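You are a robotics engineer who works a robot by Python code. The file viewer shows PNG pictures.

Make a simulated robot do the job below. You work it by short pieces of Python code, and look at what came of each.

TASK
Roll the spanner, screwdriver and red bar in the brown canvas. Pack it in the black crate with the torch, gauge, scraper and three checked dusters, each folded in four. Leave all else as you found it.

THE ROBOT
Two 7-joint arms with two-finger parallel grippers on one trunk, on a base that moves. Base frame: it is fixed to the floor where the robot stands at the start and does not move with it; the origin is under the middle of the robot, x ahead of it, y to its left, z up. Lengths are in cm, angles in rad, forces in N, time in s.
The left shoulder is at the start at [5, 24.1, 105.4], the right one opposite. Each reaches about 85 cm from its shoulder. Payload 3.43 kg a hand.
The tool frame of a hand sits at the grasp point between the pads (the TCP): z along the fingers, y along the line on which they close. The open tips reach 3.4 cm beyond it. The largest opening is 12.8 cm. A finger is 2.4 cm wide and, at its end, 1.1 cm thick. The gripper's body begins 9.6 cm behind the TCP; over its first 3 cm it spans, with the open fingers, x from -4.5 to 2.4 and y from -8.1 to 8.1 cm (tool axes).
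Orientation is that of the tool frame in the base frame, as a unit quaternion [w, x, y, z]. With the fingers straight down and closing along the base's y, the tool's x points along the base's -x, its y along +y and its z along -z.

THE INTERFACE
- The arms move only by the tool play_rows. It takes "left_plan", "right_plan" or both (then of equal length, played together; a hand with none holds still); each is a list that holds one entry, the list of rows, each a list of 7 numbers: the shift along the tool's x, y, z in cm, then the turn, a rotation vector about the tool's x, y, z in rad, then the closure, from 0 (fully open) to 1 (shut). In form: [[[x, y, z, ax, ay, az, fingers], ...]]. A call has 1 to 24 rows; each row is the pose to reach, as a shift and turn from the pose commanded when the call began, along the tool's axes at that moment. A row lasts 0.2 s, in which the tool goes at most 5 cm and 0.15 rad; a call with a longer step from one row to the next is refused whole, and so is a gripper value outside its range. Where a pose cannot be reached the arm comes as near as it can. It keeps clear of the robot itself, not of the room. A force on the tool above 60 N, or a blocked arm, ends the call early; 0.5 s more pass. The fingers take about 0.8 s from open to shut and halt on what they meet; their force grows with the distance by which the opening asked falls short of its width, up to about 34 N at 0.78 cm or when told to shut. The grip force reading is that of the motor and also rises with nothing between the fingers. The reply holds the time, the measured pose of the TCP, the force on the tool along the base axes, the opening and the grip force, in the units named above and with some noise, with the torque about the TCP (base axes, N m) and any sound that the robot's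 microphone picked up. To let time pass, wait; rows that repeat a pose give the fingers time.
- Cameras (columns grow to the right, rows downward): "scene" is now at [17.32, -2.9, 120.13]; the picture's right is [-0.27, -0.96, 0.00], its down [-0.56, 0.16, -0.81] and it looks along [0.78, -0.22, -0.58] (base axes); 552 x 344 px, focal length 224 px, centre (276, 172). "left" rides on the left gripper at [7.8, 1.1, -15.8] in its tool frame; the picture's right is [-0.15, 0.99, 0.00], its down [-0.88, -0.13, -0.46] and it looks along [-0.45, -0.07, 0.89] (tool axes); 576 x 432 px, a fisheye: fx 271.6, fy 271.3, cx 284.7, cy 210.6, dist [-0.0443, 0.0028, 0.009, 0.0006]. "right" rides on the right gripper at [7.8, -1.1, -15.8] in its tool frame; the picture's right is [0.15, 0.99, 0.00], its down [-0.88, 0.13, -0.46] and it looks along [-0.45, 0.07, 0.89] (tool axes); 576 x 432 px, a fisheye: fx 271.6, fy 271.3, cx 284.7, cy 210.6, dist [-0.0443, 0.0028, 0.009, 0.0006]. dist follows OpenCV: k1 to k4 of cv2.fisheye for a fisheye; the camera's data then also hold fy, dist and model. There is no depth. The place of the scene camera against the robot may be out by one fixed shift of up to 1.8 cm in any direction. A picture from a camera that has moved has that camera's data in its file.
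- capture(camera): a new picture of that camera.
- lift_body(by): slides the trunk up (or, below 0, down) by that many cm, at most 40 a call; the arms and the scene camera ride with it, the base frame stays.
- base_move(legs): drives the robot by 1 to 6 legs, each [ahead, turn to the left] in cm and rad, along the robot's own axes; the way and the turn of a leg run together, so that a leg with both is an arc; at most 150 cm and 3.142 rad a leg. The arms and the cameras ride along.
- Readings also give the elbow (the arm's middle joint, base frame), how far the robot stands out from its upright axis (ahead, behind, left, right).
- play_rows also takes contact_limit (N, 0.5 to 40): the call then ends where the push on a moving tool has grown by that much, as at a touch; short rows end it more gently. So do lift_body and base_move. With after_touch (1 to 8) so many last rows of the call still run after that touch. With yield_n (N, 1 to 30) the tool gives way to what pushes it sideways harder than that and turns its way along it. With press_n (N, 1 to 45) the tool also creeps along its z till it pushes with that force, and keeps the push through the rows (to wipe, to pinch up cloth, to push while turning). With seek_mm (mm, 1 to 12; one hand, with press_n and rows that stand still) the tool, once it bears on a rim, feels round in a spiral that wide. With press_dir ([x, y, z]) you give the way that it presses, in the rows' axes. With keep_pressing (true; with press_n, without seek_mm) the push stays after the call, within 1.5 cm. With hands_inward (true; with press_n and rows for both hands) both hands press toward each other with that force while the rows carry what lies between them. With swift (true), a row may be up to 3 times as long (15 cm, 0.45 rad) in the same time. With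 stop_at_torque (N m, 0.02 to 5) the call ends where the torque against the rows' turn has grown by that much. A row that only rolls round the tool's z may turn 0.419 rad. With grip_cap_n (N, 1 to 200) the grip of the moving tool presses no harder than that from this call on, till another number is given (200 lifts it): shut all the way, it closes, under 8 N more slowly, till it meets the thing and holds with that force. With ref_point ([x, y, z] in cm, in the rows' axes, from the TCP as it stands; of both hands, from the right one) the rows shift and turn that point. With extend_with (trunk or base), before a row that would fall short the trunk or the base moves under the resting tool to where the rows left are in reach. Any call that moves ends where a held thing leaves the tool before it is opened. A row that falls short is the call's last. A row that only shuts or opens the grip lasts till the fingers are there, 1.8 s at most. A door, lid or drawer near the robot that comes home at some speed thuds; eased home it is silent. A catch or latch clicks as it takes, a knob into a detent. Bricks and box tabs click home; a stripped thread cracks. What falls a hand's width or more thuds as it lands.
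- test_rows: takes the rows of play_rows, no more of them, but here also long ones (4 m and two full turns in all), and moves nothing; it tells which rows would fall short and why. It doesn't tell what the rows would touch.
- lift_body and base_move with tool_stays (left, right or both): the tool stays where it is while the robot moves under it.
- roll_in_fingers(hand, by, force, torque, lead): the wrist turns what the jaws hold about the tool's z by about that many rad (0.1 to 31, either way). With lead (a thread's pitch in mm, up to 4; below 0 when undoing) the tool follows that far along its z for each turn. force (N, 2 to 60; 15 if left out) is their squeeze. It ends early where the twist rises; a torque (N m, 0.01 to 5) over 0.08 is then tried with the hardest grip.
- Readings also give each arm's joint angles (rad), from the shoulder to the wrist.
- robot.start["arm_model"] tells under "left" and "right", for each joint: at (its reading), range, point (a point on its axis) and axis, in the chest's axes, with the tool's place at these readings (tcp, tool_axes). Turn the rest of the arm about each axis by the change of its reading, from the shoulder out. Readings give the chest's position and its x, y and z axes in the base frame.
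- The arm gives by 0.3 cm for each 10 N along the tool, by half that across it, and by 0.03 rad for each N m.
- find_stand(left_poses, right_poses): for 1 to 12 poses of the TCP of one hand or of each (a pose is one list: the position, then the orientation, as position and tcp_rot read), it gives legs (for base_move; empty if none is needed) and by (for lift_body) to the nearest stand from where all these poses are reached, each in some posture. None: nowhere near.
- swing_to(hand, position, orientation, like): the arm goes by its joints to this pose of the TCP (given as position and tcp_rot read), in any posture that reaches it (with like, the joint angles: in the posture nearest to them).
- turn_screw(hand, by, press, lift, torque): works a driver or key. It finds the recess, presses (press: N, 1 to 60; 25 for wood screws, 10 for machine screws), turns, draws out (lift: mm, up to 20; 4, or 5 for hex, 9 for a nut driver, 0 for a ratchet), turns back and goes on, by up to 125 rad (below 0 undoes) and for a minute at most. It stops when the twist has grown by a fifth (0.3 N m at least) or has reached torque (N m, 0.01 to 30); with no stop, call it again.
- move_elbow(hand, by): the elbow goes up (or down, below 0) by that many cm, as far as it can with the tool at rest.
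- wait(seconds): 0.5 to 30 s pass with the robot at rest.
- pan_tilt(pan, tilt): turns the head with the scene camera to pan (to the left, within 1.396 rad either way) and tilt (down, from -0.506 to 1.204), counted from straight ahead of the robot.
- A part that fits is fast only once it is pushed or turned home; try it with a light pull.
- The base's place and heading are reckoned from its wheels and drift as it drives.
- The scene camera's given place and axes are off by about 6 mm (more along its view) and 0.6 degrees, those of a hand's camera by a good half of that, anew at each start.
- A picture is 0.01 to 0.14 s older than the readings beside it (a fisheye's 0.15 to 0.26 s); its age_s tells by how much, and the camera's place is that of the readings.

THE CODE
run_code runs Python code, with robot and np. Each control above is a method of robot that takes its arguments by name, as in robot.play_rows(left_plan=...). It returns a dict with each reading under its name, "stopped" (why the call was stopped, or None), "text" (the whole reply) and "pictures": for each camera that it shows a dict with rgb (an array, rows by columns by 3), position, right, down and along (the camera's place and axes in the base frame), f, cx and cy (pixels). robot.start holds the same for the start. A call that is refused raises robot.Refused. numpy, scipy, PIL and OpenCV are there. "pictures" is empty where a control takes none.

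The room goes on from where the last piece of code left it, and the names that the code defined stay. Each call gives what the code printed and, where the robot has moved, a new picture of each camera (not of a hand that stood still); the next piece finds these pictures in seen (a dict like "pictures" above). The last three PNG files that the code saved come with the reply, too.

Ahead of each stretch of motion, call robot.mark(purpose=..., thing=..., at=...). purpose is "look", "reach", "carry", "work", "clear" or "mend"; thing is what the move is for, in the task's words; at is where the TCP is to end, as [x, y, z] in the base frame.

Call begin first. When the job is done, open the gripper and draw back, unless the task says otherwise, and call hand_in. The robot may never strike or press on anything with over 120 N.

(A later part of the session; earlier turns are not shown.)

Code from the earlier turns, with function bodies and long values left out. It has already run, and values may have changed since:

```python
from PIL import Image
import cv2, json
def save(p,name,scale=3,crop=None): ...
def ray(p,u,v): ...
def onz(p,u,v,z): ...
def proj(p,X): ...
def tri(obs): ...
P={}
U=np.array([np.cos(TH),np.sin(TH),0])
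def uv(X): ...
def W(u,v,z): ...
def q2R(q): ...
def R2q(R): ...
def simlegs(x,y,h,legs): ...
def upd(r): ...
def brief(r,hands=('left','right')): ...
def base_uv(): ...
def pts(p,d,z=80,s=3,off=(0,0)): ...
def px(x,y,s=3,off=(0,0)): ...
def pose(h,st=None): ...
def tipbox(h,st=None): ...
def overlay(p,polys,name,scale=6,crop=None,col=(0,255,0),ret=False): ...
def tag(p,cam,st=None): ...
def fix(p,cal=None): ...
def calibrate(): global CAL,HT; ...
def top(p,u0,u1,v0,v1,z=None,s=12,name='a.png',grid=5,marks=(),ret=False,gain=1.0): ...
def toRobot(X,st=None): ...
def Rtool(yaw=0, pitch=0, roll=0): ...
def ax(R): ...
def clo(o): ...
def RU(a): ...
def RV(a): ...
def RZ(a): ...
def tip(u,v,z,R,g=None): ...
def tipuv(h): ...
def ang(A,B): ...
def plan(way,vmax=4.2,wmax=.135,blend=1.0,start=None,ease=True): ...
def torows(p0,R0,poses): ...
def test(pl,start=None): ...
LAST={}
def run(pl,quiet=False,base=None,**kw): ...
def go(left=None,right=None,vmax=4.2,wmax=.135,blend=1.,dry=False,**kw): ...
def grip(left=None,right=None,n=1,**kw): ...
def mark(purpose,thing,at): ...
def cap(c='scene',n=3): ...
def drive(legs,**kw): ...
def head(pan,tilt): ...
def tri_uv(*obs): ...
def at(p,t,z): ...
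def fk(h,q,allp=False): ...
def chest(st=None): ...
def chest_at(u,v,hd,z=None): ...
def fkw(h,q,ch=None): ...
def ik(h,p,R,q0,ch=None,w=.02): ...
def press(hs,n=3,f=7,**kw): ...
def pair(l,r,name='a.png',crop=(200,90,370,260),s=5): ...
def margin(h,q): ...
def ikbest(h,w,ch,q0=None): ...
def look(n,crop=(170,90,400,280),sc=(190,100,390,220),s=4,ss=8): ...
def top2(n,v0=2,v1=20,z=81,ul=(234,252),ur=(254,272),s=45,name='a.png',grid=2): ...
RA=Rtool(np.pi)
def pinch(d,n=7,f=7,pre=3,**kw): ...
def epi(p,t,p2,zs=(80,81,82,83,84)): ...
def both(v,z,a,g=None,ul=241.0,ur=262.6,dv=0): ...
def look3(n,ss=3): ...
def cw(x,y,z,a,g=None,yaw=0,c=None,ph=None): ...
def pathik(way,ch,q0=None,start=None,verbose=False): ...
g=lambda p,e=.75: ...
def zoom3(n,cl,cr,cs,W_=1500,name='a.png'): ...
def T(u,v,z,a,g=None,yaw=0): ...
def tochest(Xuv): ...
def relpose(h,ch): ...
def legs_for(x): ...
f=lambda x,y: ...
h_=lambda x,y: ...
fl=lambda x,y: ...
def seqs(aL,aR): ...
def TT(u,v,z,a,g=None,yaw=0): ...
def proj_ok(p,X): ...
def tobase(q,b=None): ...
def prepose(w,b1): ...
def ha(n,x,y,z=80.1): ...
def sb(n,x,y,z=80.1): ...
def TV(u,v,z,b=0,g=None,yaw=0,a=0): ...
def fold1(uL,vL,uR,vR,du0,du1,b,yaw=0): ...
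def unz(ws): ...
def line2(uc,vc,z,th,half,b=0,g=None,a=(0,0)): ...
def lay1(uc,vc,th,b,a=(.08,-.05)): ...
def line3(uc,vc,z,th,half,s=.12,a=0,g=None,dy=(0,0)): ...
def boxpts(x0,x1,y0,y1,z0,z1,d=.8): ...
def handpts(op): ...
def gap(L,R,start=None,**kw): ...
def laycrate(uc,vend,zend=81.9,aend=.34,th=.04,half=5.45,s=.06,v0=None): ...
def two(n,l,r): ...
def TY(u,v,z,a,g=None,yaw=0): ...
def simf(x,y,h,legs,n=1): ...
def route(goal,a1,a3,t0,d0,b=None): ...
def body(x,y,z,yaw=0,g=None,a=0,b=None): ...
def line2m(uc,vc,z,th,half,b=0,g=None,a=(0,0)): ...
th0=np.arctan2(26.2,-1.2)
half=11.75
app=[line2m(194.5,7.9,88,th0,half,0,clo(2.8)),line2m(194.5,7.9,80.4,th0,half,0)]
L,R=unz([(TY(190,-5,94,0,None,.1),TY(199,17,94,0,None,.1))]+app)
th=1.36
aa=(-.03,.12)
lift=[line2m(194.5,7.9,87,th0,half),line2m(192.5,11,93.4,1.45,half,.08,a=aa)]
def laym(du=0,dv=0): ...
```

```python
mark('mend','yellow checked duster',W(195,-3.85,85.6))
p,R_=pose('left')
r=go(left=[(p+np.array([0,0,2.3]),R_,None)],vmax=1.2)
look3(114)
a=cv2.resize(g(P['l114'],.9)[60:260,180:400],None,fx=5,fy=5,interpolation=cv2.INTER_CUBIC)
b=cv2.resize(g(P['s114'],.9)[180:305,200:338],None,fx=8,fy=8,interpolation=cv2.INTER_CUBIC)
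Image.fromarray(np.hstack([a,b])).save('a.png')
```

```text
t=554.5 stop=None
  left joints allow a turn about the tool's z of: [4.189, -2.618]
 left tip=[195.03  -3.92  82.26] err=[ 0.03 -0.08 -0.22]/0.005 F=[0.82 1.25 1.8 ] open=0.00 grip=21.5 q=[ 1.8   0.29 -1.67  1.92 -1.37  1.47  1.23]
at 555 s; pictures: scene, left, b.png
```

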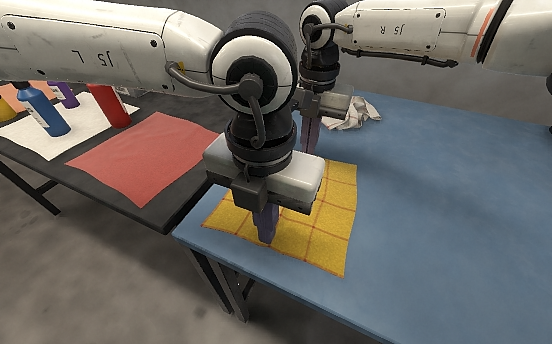

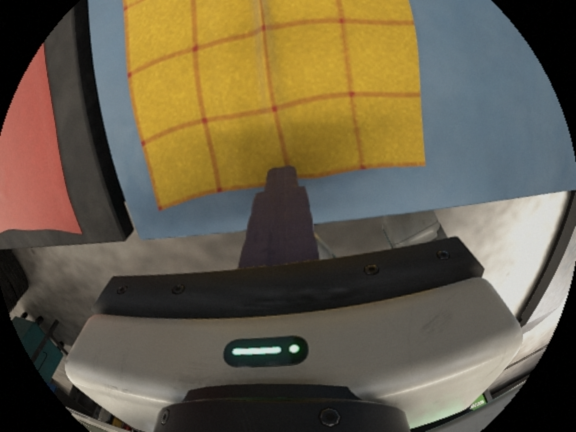

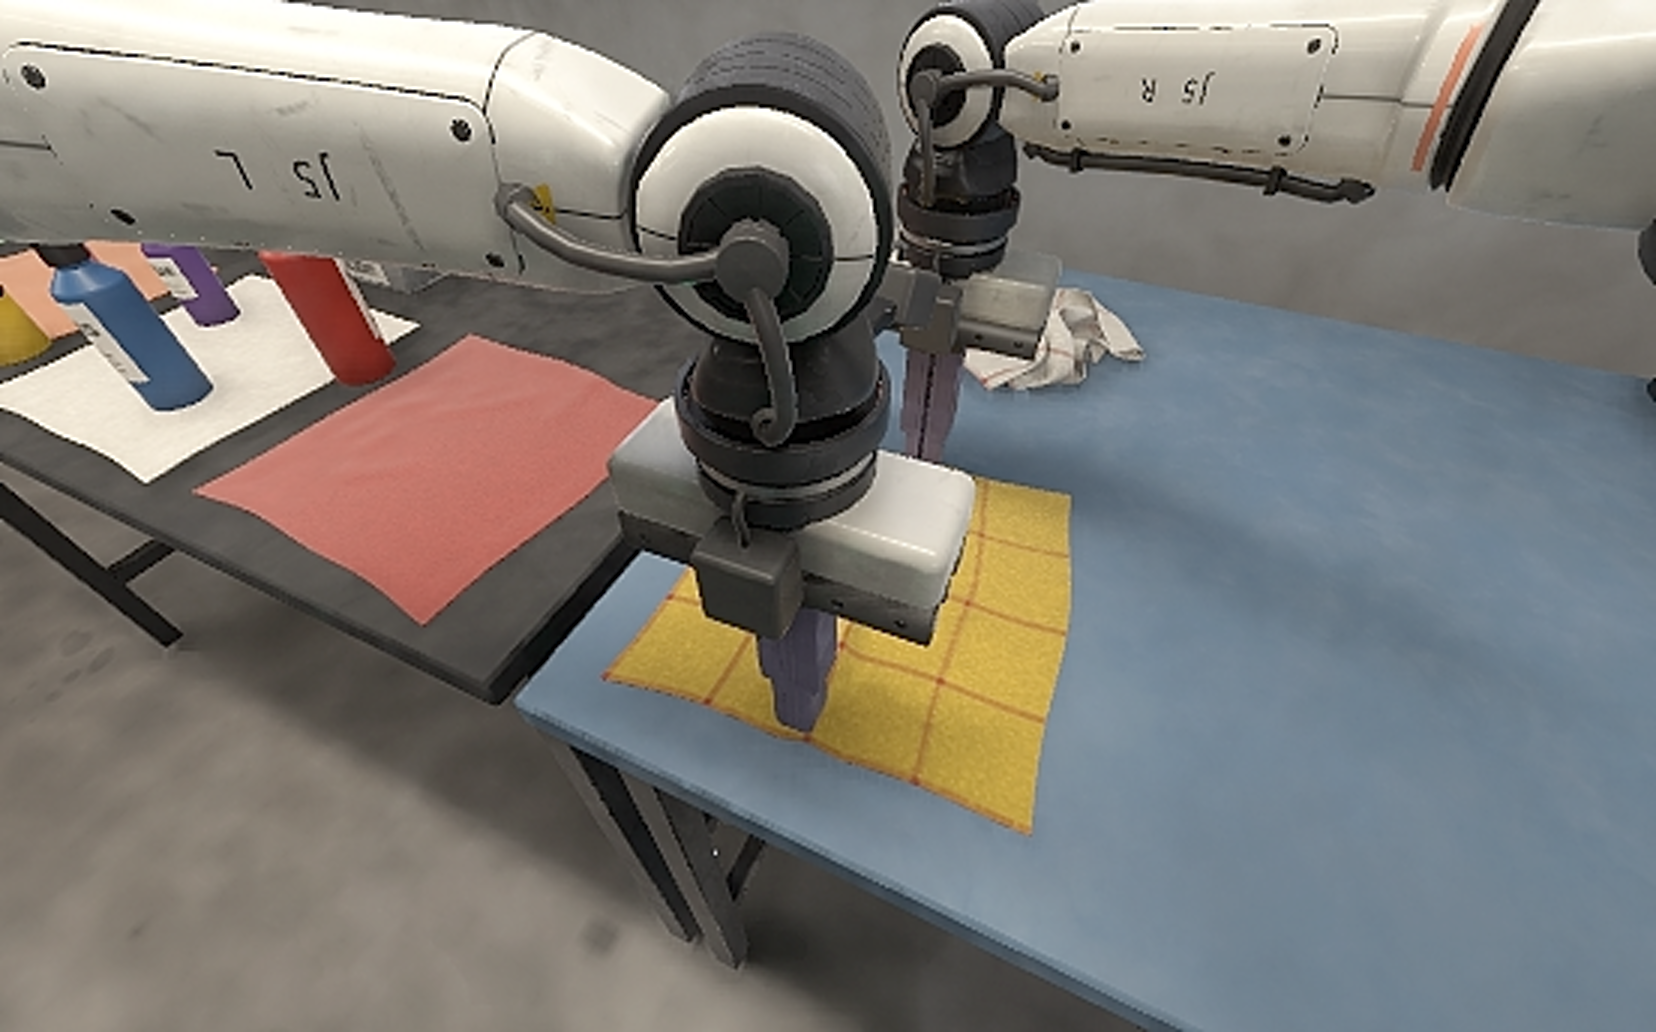

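```python
print(sb(114,806,738,80.3),at(P['l114'],(274,108),80.5),at(P['l114'],(286,163),80.3))
top(P['l114'],182,210,-10,14,s=45,z=80.3,grid=1,gain=1.1,name='a.png')
```

```text
[195.73  -4.51  80.3 ] [195.07   1.71  80.5 ] [195.48  -2.97  80.3 ]
at 555 s; pictures: a.png
```

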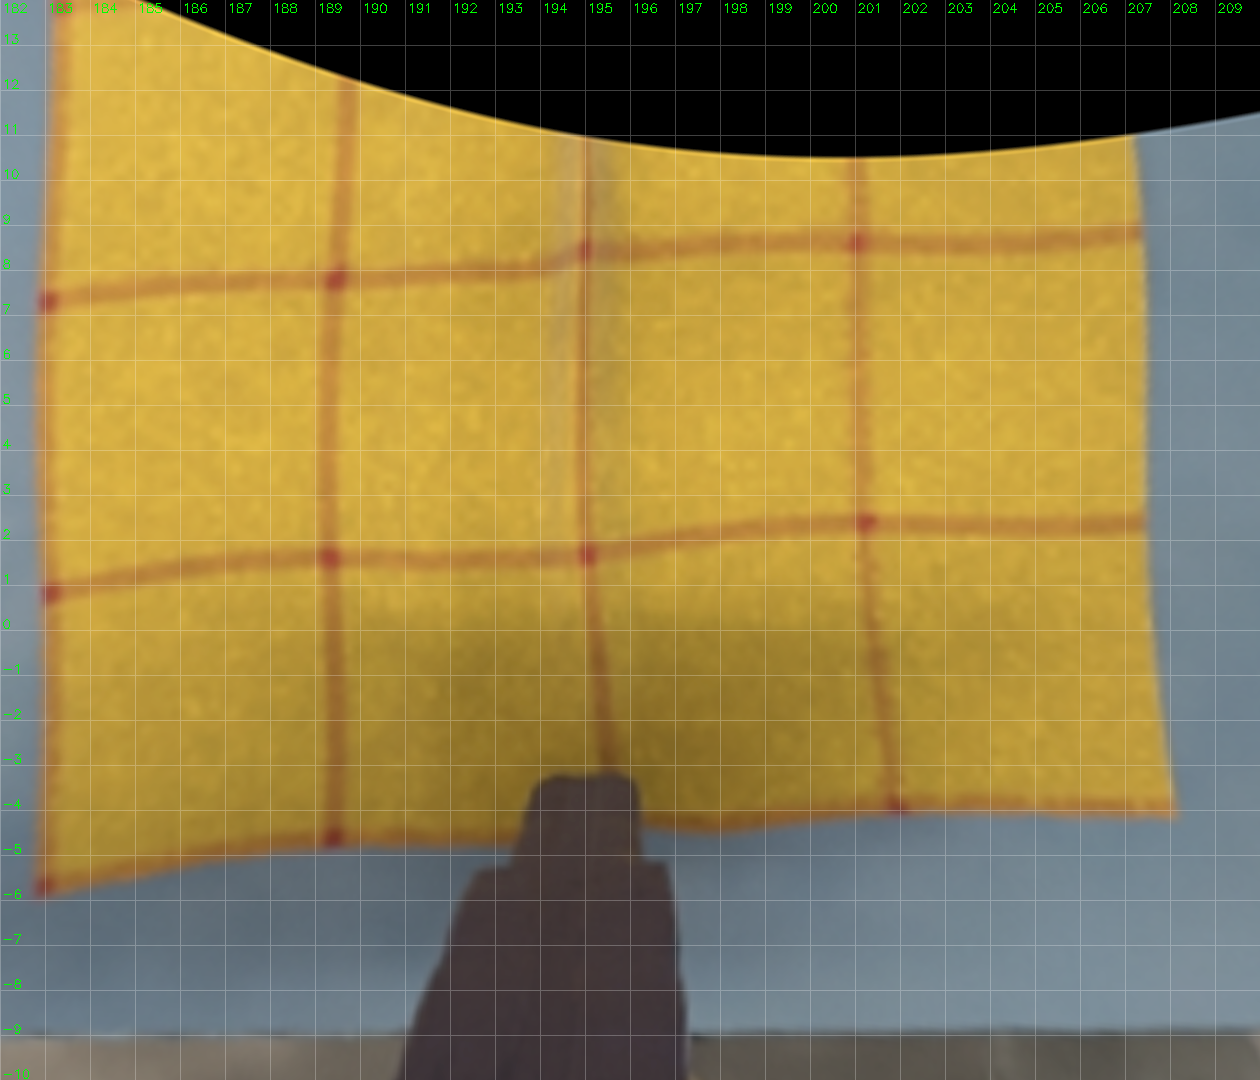

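```python
mark('mend','yellow checked duster',W(195.55,-3.5,83.6))
r=go(left=[TY(195.5,-3.5,82.3,0,clo(3.8),.07)],vmax=.3)
r=go(left=[TY(195.55,-3.5,80.45,0,None,.07)],vmax=1.)
r=pinch({'left':U*0},f=7,grip_cap_n=30)
look3(115)
```

```text
t=555.8 stop=None
  left joints allow a turn about the tool's z of: [4.189, -2.618]
 left tip=[195.44  -3.45  82.2 ] err=[-0.03  0.04 -0.1 ]/0.009 F=[ 1.39 -0.03  0.8 ] open=3.80 grip=0.1 q=[ 1.8   0.27 -1.67  1.9  -1.37  1.47  1.26]
t=556.9 stop=None
  left joints allow a turn about the tool's z of: [4.189, -1.745]
 left tip=[195.6   -3.53  80.44] err=[ 0.04 -0.03 -0.01]/0.005 F=[ 0.49 -0.46  0.6 ] open=3.80 grip=0.1 q=[ 1.77  0.27 -1.69  1.91 -1.41  1.44  1.26]
t=561.5 stop=None
  left_mean force: [0.23, 0.41, 6.53]
  right_mean force: [-2.96, -1.7, 7.86]
  left joints allow a turn about the tool's z of: [4.189, -1.745]
 left tip=[195.61  -3.53  80.17] err=[ 0.02 -0.02 -0.27]/0.006 F=[-0.72  0.8   7.9 ] open=0.24 grip=33.1 q=[ 1.77  0.27 -1.7   1.91 -1.42  1.44  1.27]
at 562 s; pictures: scene, left, b.png, a.png
```

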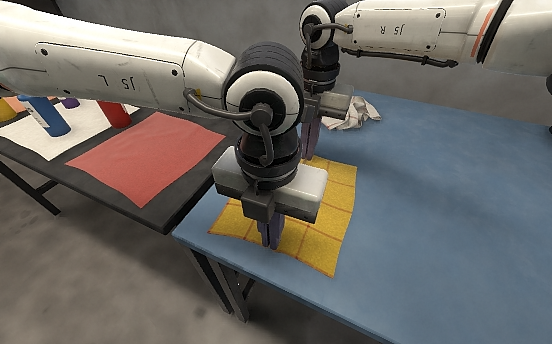

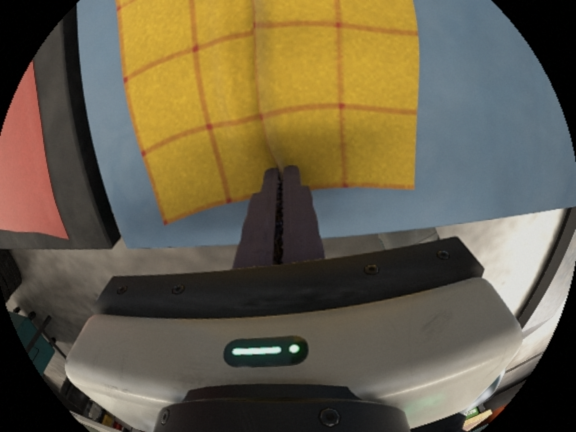

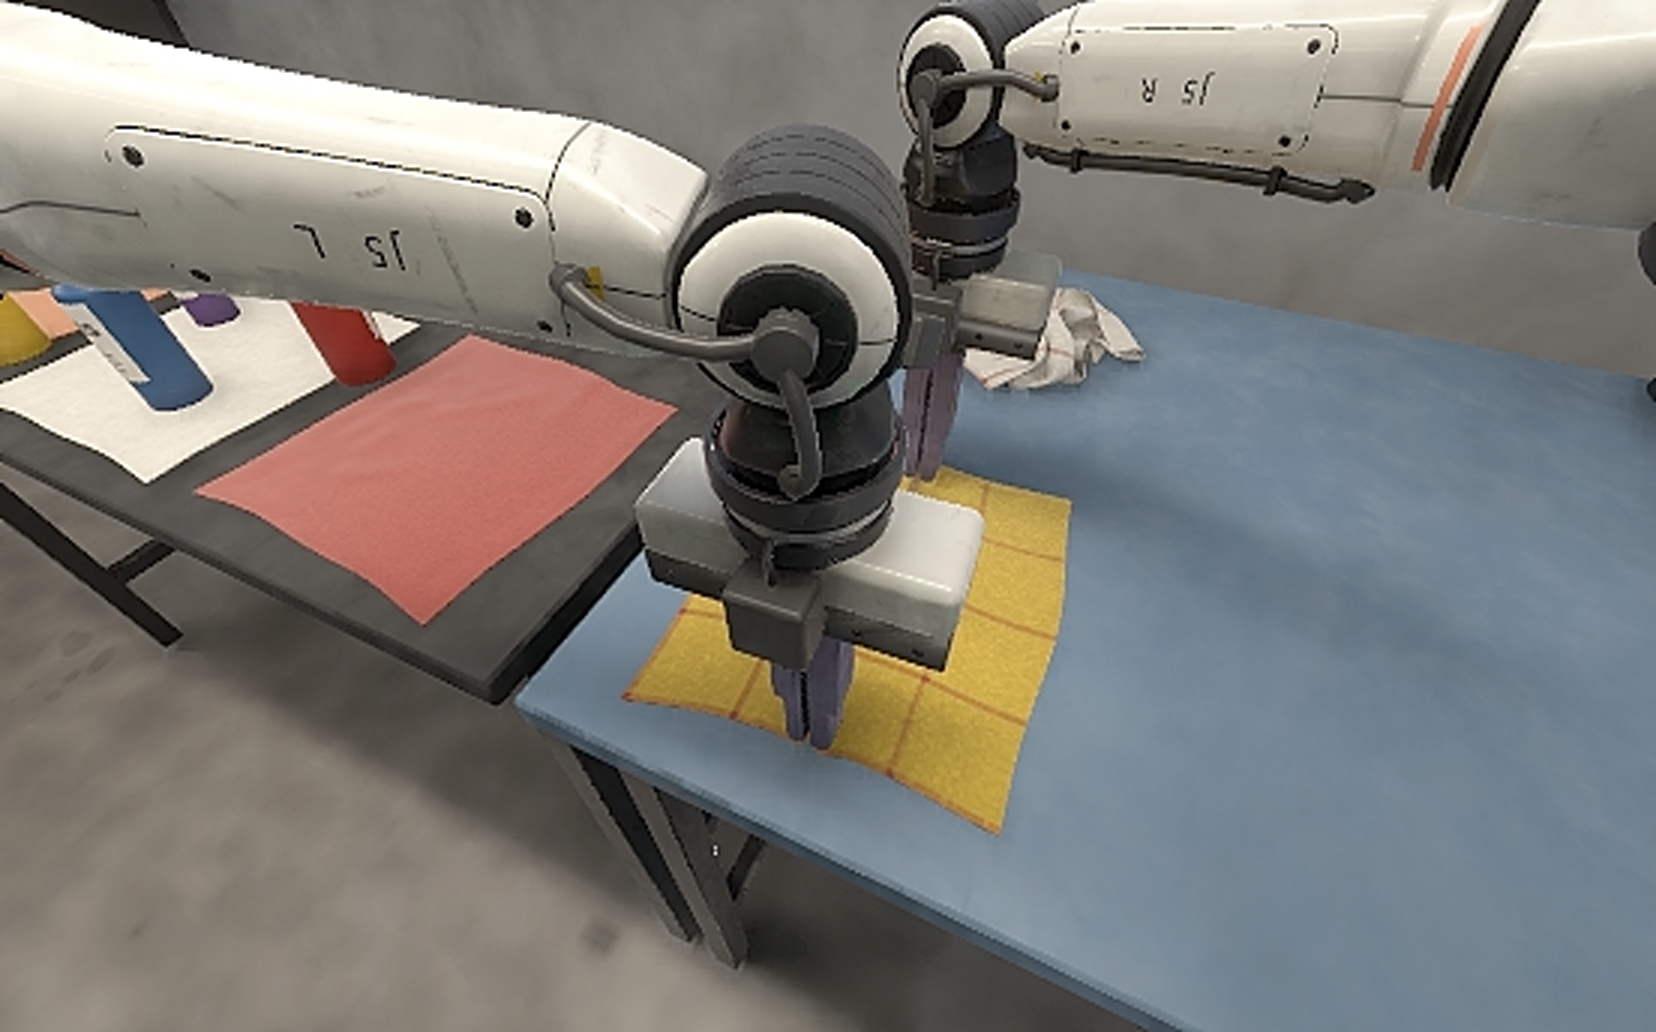

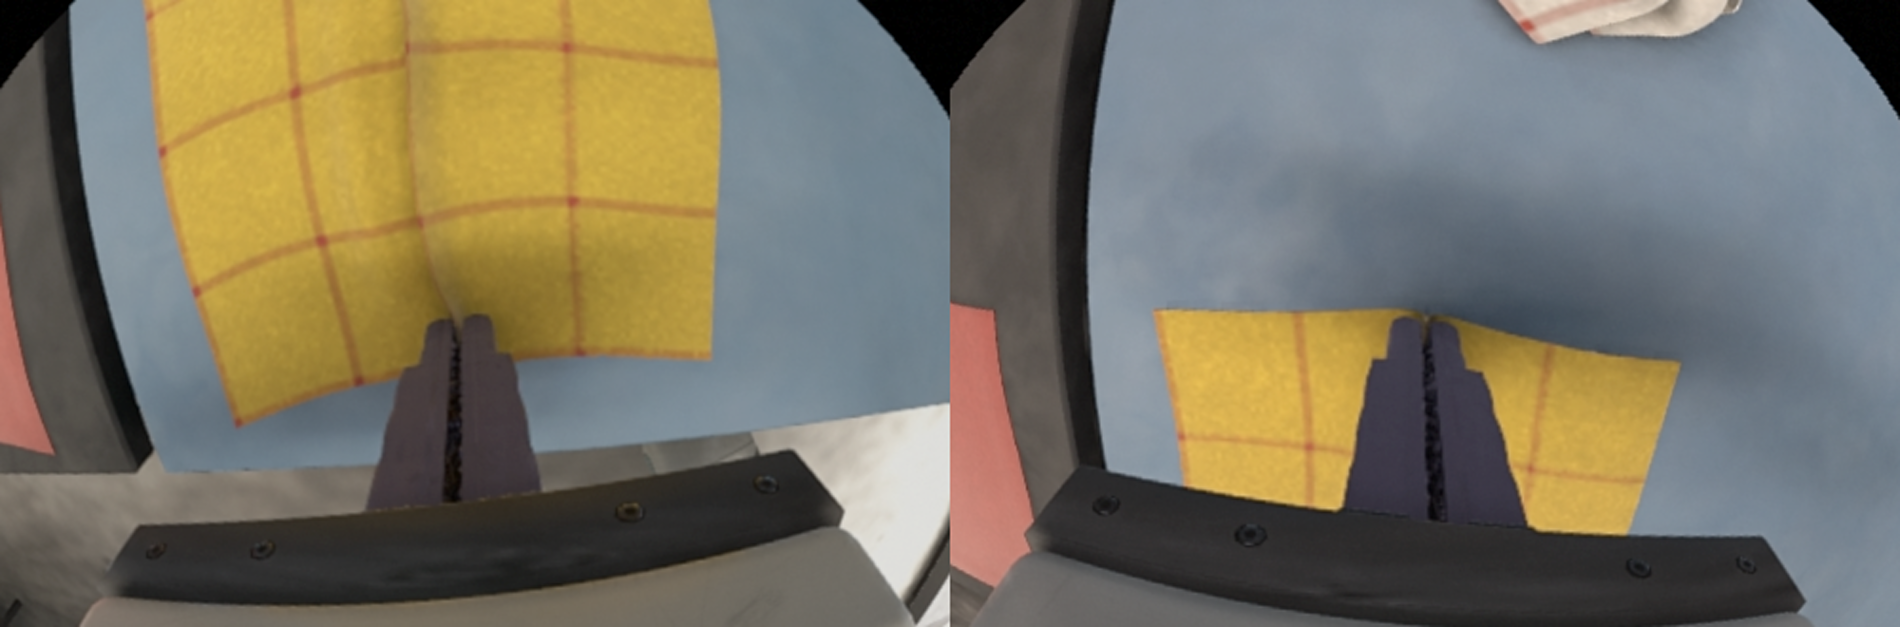

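```python
half=11.78
lift=[line2m(194.7,8.05,87,1.63,11.7),line2m(192.5,11,93.6,1.45,half,.08,a=aa)]
ws,we=laym(0,0)
L,R=unz(lift+ws)
t=go(left=L,right=R,vmax=[2.4,2.4,1.7,1.7,1.7,1.7,1.5],dry=True)
if 'short' not in t['text']:
    mark('work','yellow checked duster',L[-1][0])
    r=go(left=L,right=R,vmax=[2.4,2.4,1.7,1.7,1.7,1.7,1.5])
    look3(116)
```

```text
21 rows; every row is in reach
t=566.2 stop=None
  left joints allow a turn about the tool's z of: [4.014, -1.92]
  right joints allow a turn about the tool's z of: [1.571, -4.363]
 left tip=[202.72  -0.53  81.05] err=[-0.01  0.01 -0.25]/0.006 F=[ 0.33  0.86 -0.9 ] open=0.24 grip=32.9 q=[ 1.82 -0.21 -1.72  1.55 -1.42  1.64  1.09]
 right tip=[207.68  22.58  80.97] err=[-0.    0.08 -0.33]/0.008 F=[-2.12 -2.36  2.9 ] open=0.24 grip=33.8 q=[ 1.87  0.84 -1.93  1.7  -1.43  1.14  1.46]
at 566 s; pictures: scene, right, left, b.png, a.png
```

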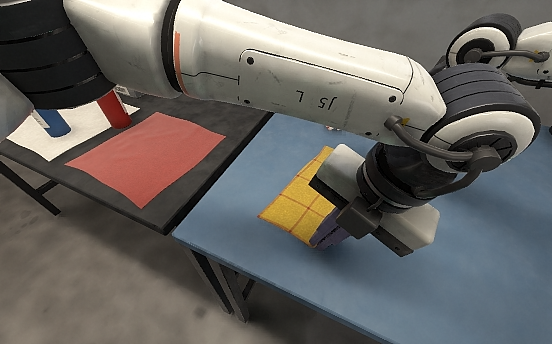

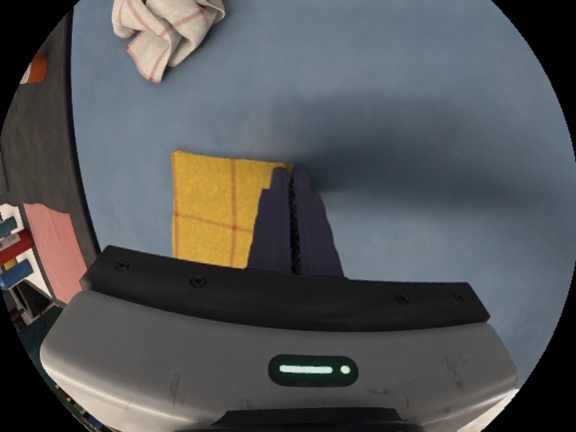

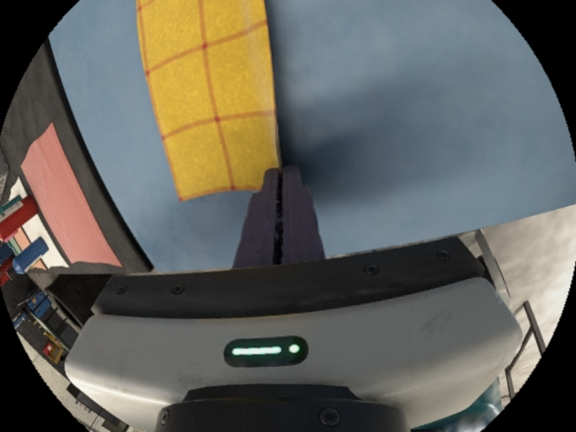

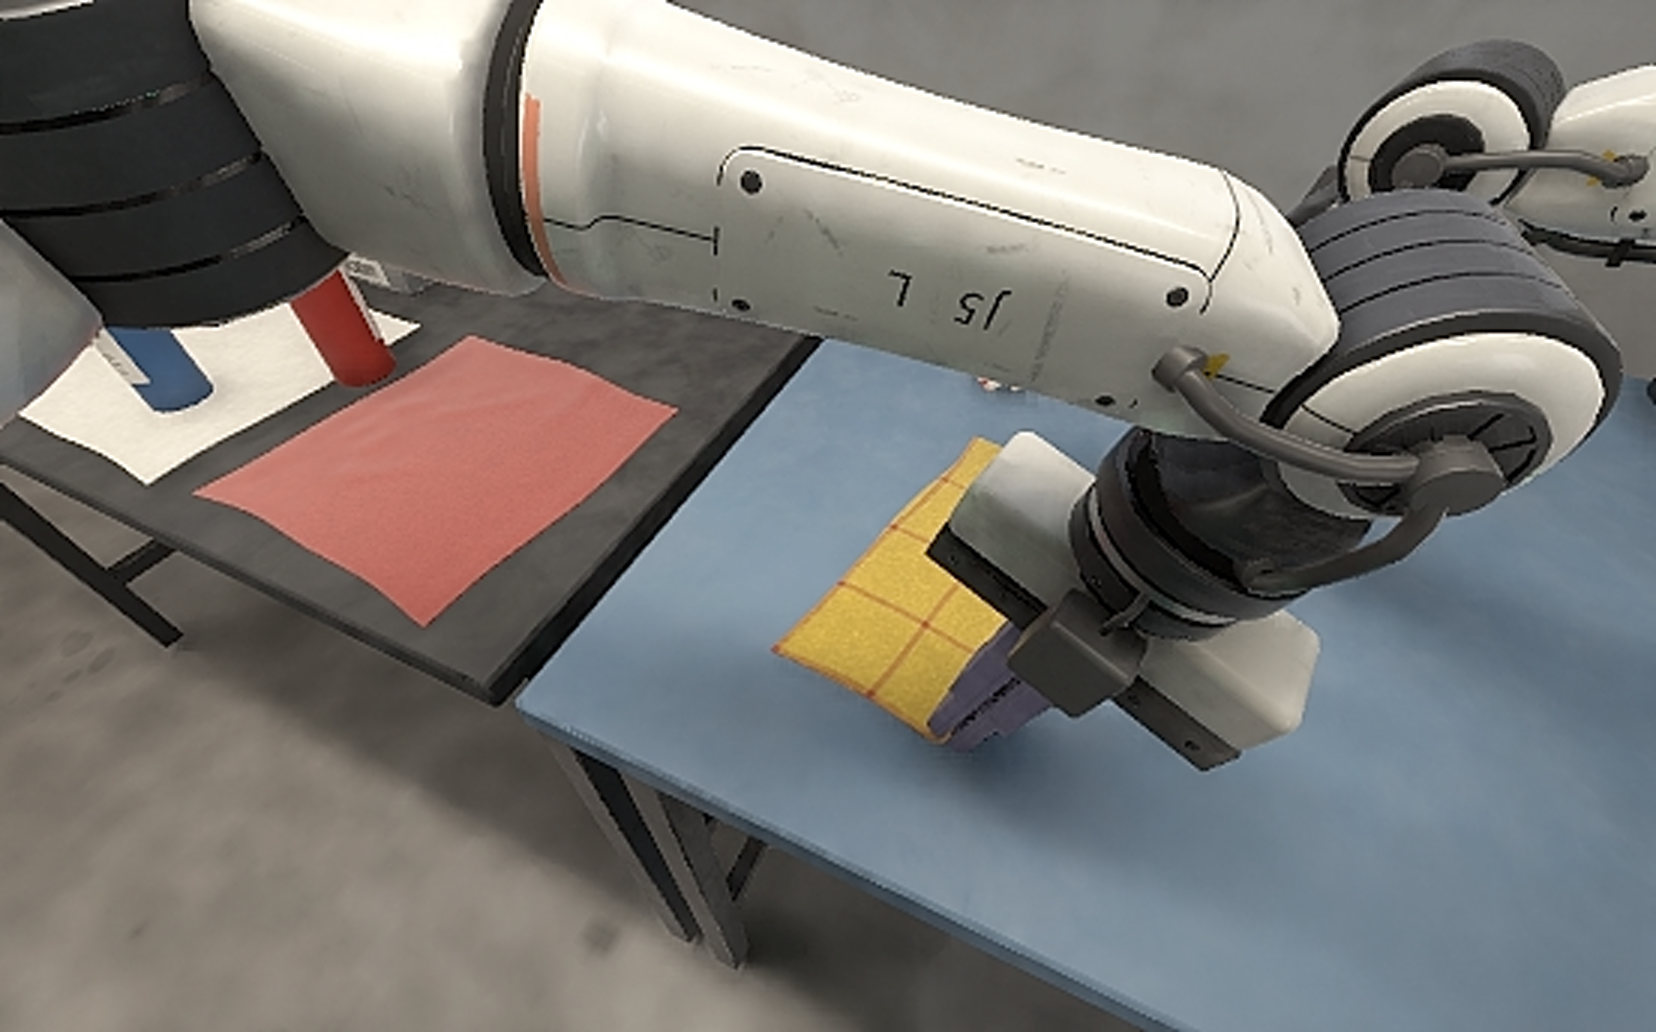

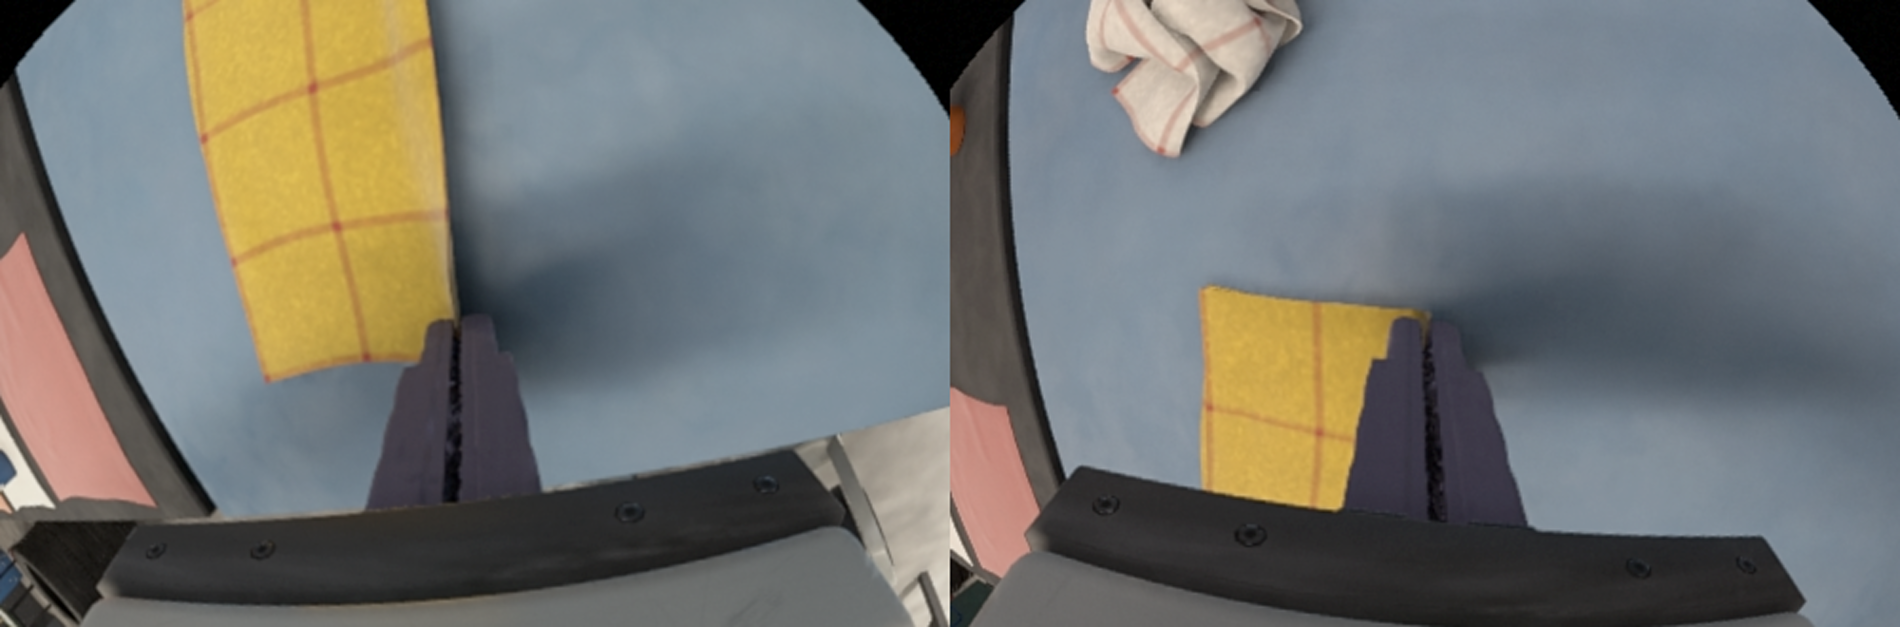

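```python
rel=[line2m(207.2,10.6,81.9,th,half,.25,clo(2.8),a=(-.03,.08)),line2m(206.3,10.8,87.5,th,half,.1,a=(-.03,.05))]
mid=(TV(193,6,91,-.05,None,.6),TV(210,16,91,.1,None,-1.0))
for thh,dyr in ((-.2,.15),(-.2,.05)):
    L,R=unz(rel+[mid,line3(199.6,12.2,88,thh,6.3,.05,g=clo(4.4),dy=(0,dyr))])
    L2,R2=unz([line3(199.6,12.2,80.5,thh,5.4,.02,dy=(0,dyr))])
    print(gap(L+L2,R+R2));t=go(left=L+L2,right=R+R2,dry=True)
```

```text
[5.3 5.5 4.9 4.1 5.1 7.8 8.5 9.1 9.7 8.3 6.8 5.8 5.9 4.9 4.2 2.9 1.6 1.1]
18 rows; every row is in reach
[5.3 5.5 4.9 4.1 5.1 7.8 8.5 9.1 9.7 8.3 6.8 5.9 5.8 5.1 4.3 3.1 1.8 1.3]
18 rows; every row is in reach
at 566 s; pictures: scene
```

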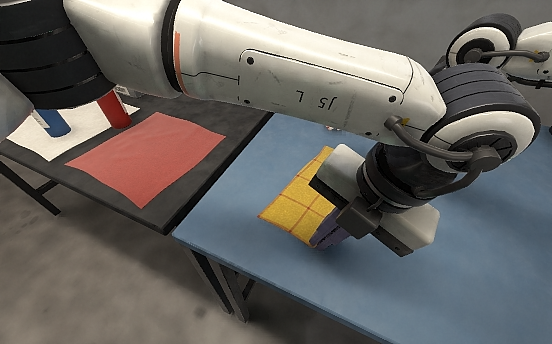

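```python
L,R=unz(rel+[mid,line3(199.6,12.2,88,-.2,6.3,.05,g=clo(4.4),dy=(0,.12))])
mark('clear','yellow checked duster',L[1][0])
r=grip(left=clo(2.6),right=clo(2.6))
mark('reach','yellow checked duster',L[-1][0])
r=go(left=L,right=R,vmax=3,wmax=.14)
look3(117)
a=top(P['l117'],186,214,-4,28,s=30,z=80.4,grid=2,ret=True,gain=1.1);b=top(P['r117'],186,214,-4,28,s=30,z=80.4,grid=2,ret=True,gain=1.1)
Image.fromarray(np.hstack([a,b])).save('a.png')
```

```text
t=566.9 stop=None
  left_mean force: [0.88, 0.15, 0.0]
  right_mean force: [-2.13, -0.92, 2.39]
  left joints allow a turn about the tool's z of: [4.014, -1.92]
  right joints allow a turn about the tool's z of: [1.571, -4.363]
 left tip=[202.71  -0.53  80.95] err=[-0.01 -0.   -0.1 ]/0.000 F=[0.95 0.02 0.3 ] open=2.64 grip=0.1 q=[ 1.82 -0.21 -1.72  1.55 -1.42  1.64  1.1 ]
 right tip=[207.69  22.61  81.05] err=[0.02 0.01 0.08]/0.009 F=[-1.52 -1.08  2.2 ] open=2.64 grip=0.0 q=[ 1.88  0.84 -1.93  1.7  -1.44  1.13  1.47]
t=570.7 stop=None
  left joints allow a turn about the tool's z of: [4.887, -1.047]
  right joints allow a turn about the tool's z of: [0.175, -6.109]
 left tip=[193.47  13.5   88.05] err=[0.05 0.05 0.05]/0.002 F=[0.73 0.05 2.1 ] open=4.36 grip=0.3 q=[ 1.83 -0.04 -1.67  0.96 -1.25  1.61  1.95]
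 right tip=[205.85  10.96  87.98] err=[ 0.08  0.04 -0.02]/0.010 F=[-2.08 -0.43  1.1 ] open=4.44 grip=0.1 q=[ 2.35  0.53 -2.26  1.81 -0.95  1.19  3.01]
at 571 s; pictures: scene, right, left, b.png, a.png
```

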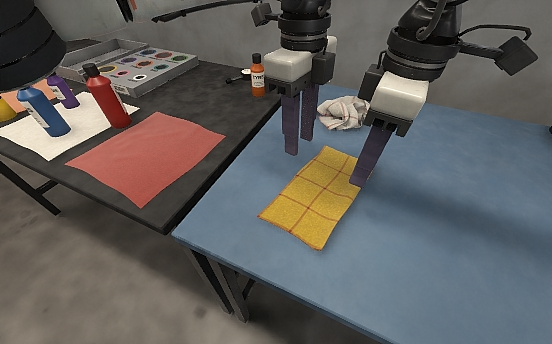

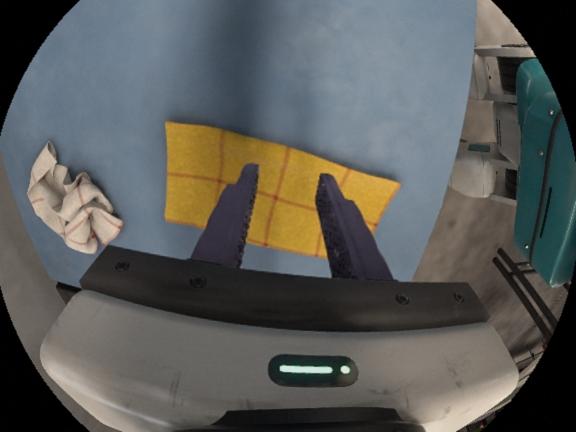

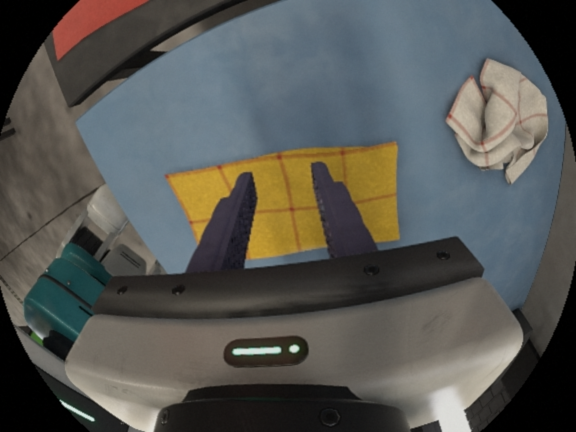

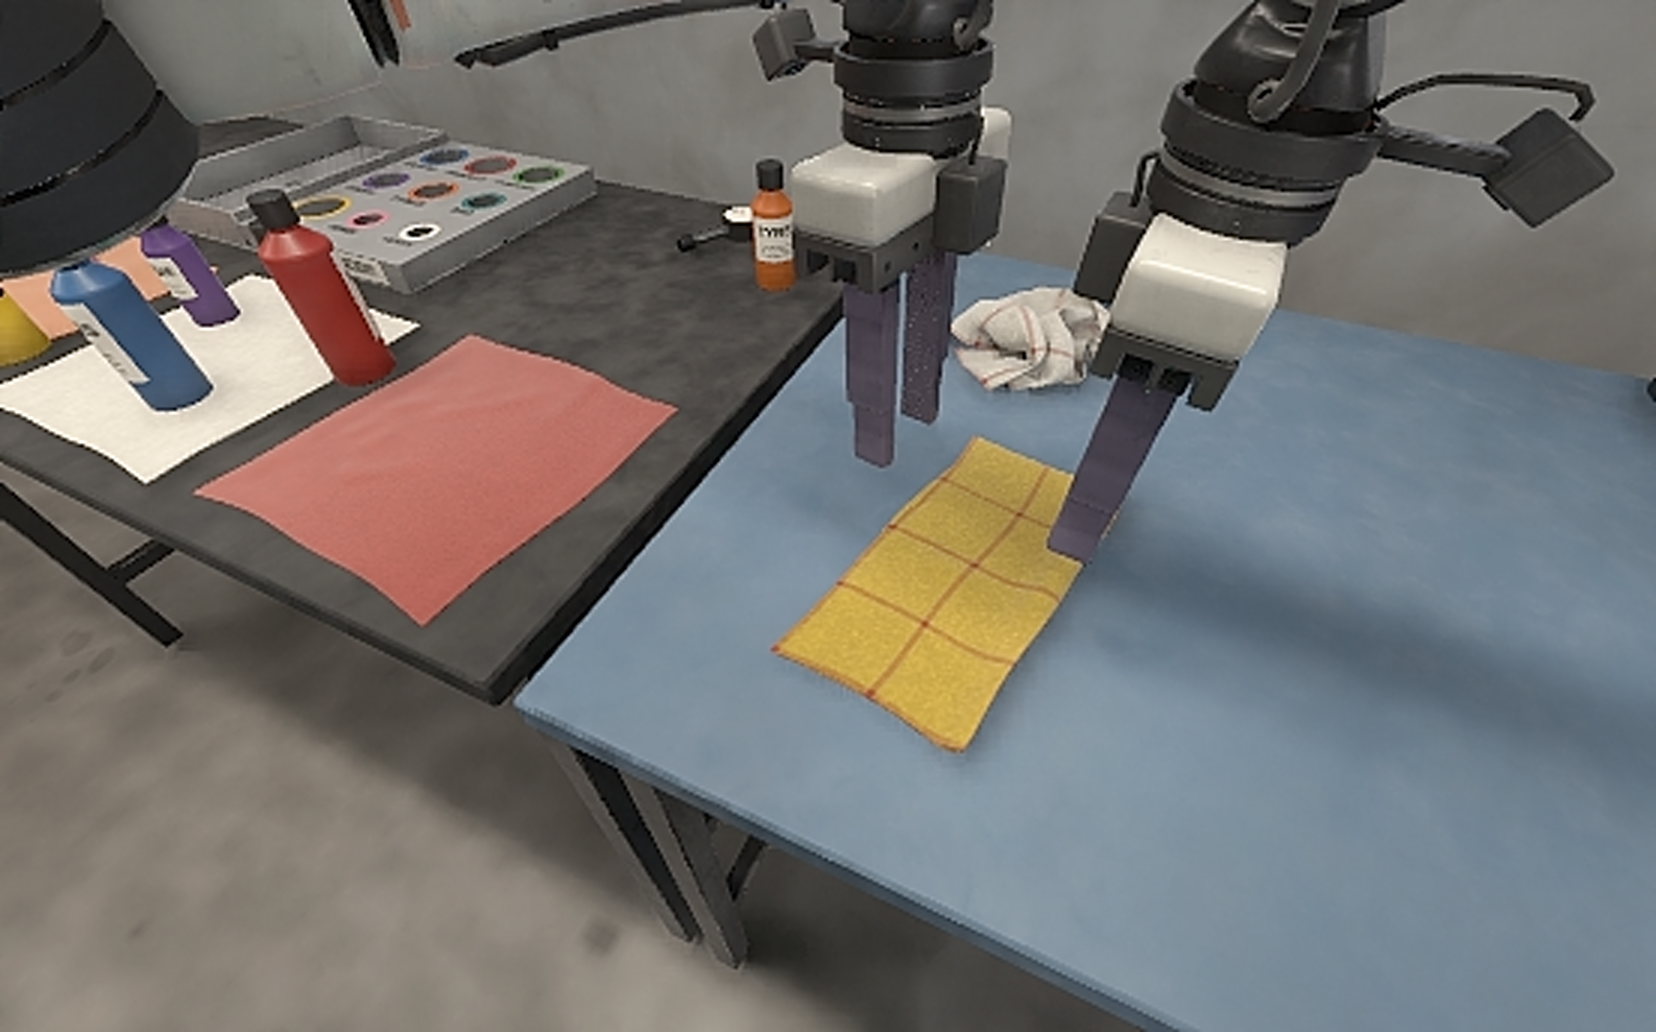

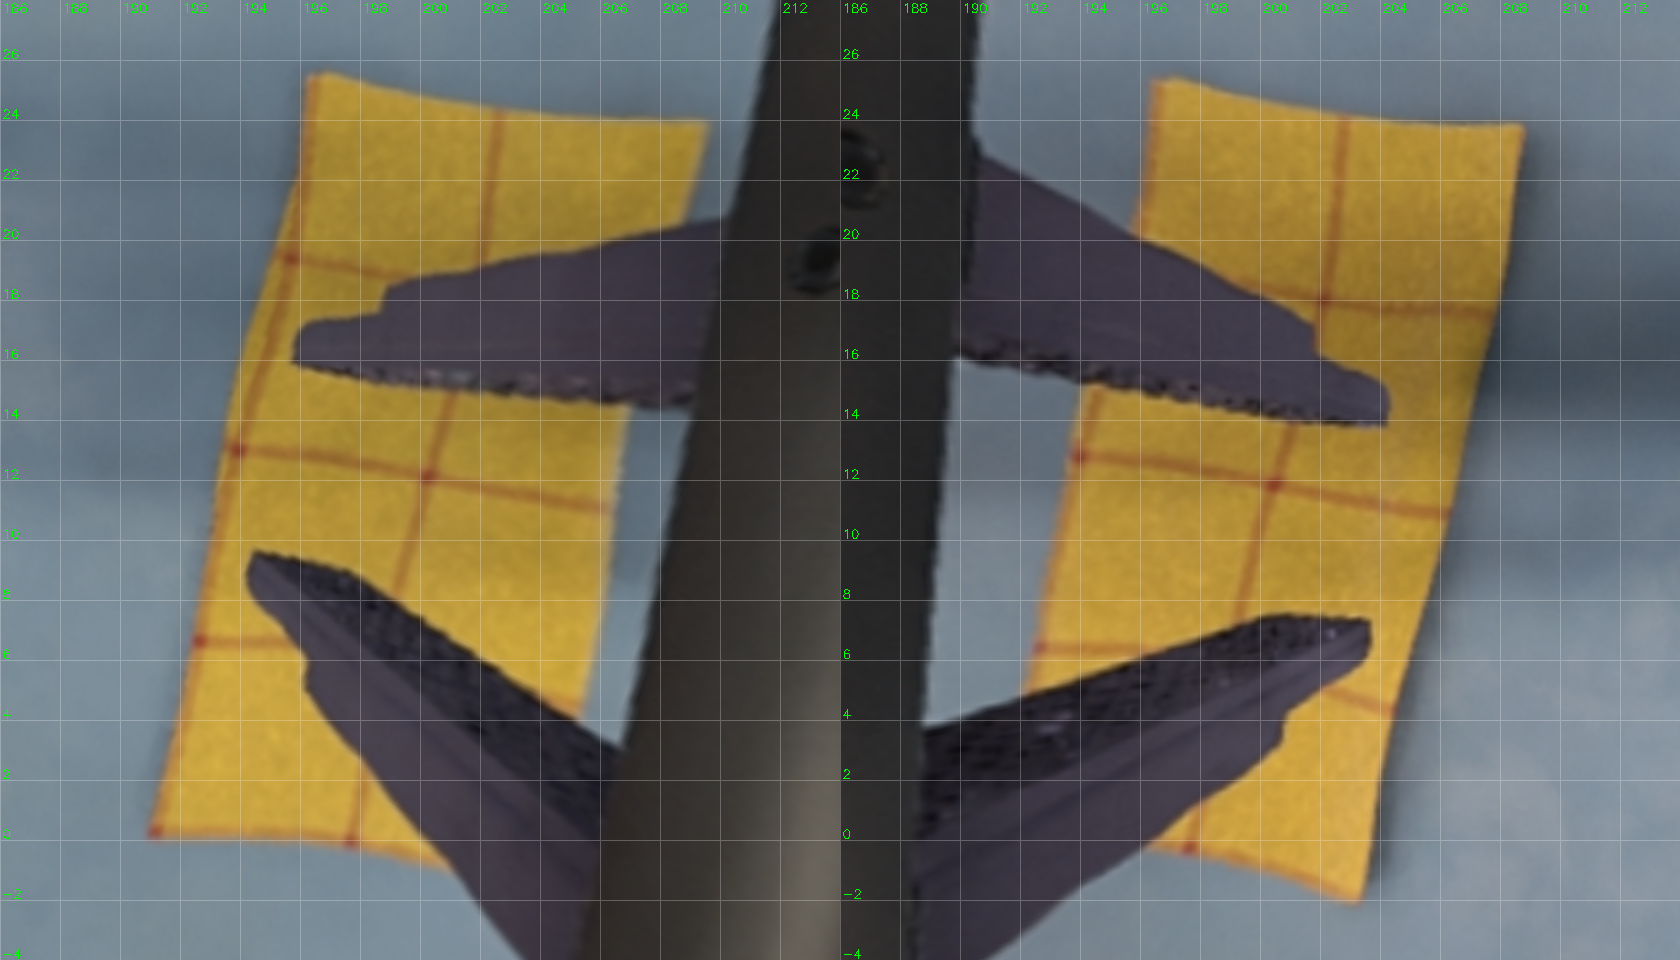

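```python
L,R=unz([line3(199.9,11.92,83,-.16,5.5,.03,dy=(0,.08)),line3(199.9,11.92,80.55,-.16,5.35,.025,dy=(0,.08))])
print(gap(L,R));t=go(left=L,right=R,dry=True)
if 'short' not in t['text']:
    mark('reach','yellow checked duster',L[-1][0])
    r=go(left=L,right=R,vmax=2.2)
    mark('work','yellow checked duster',L[-1][0])
    r=pinch({'left':U*0,'right':U*0},f=9.5,n=8,grip_cap_n=30)
    look3(118)
```

```text
[3.8 2.5 1.7 1.5]
4 rows; every row is in reach
t=572.1 stop=None
  left joints allow a turn about the tool's z of: [2.618, -0.873]
  right joints allow a turn about the tool's z of: [0.0, -2.443]
 left tip=[194.64  12.8   80.55] err=[0.02 0.02 0.  ]/0.004 F=[0.09 1.52 0.4 ] open=4.36 grip=0.1 q=[ 1.73 -0.04 -1.75  1.08 -1.32  1.47  2.08]
 right tip=[205.16  11.15  80.57] err=[-0.    0.06  0.02]/0.009 F=[-2.74 -0.35  2.4 ] open=4.44 grip=0.1 q=[ 2.29  0.38 -2.45  1.83 -0.94  0.95  3.01]
t=575.5 stop=None
  left_mean force: [0.09, 0.65, 8.86]
  right_mean force: [-2.05, 0.13, 7.89]
  left joints allow a turn about the tool's z of: [2.618, -0.873]
  right joints allow a turn about the tool's z of: [0.0, -2.443]
 left tip=[194.72  12.75  80.27] err=[ 0.07 -0.05 -0.28]/0.005 F=[-0.68 -1.95 11.1 ] open=0.24 grip=27.7 q=[ 1.72 -0.04 -1.75  1.07 -1.32  1.47  2.08]
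 right tip=[205.02  11.11  80.22] err=[-0.16 -0.05 -0.35]/0.010 F=[-2.73 -0.99  8.6 ] open=0.32 grip=31.8 q=[ 2.29  0.37 -2.45  1.82 -0.95  0.94  3.02]
at 576 s; pictures: scene, right, left, b.png, a.png
```

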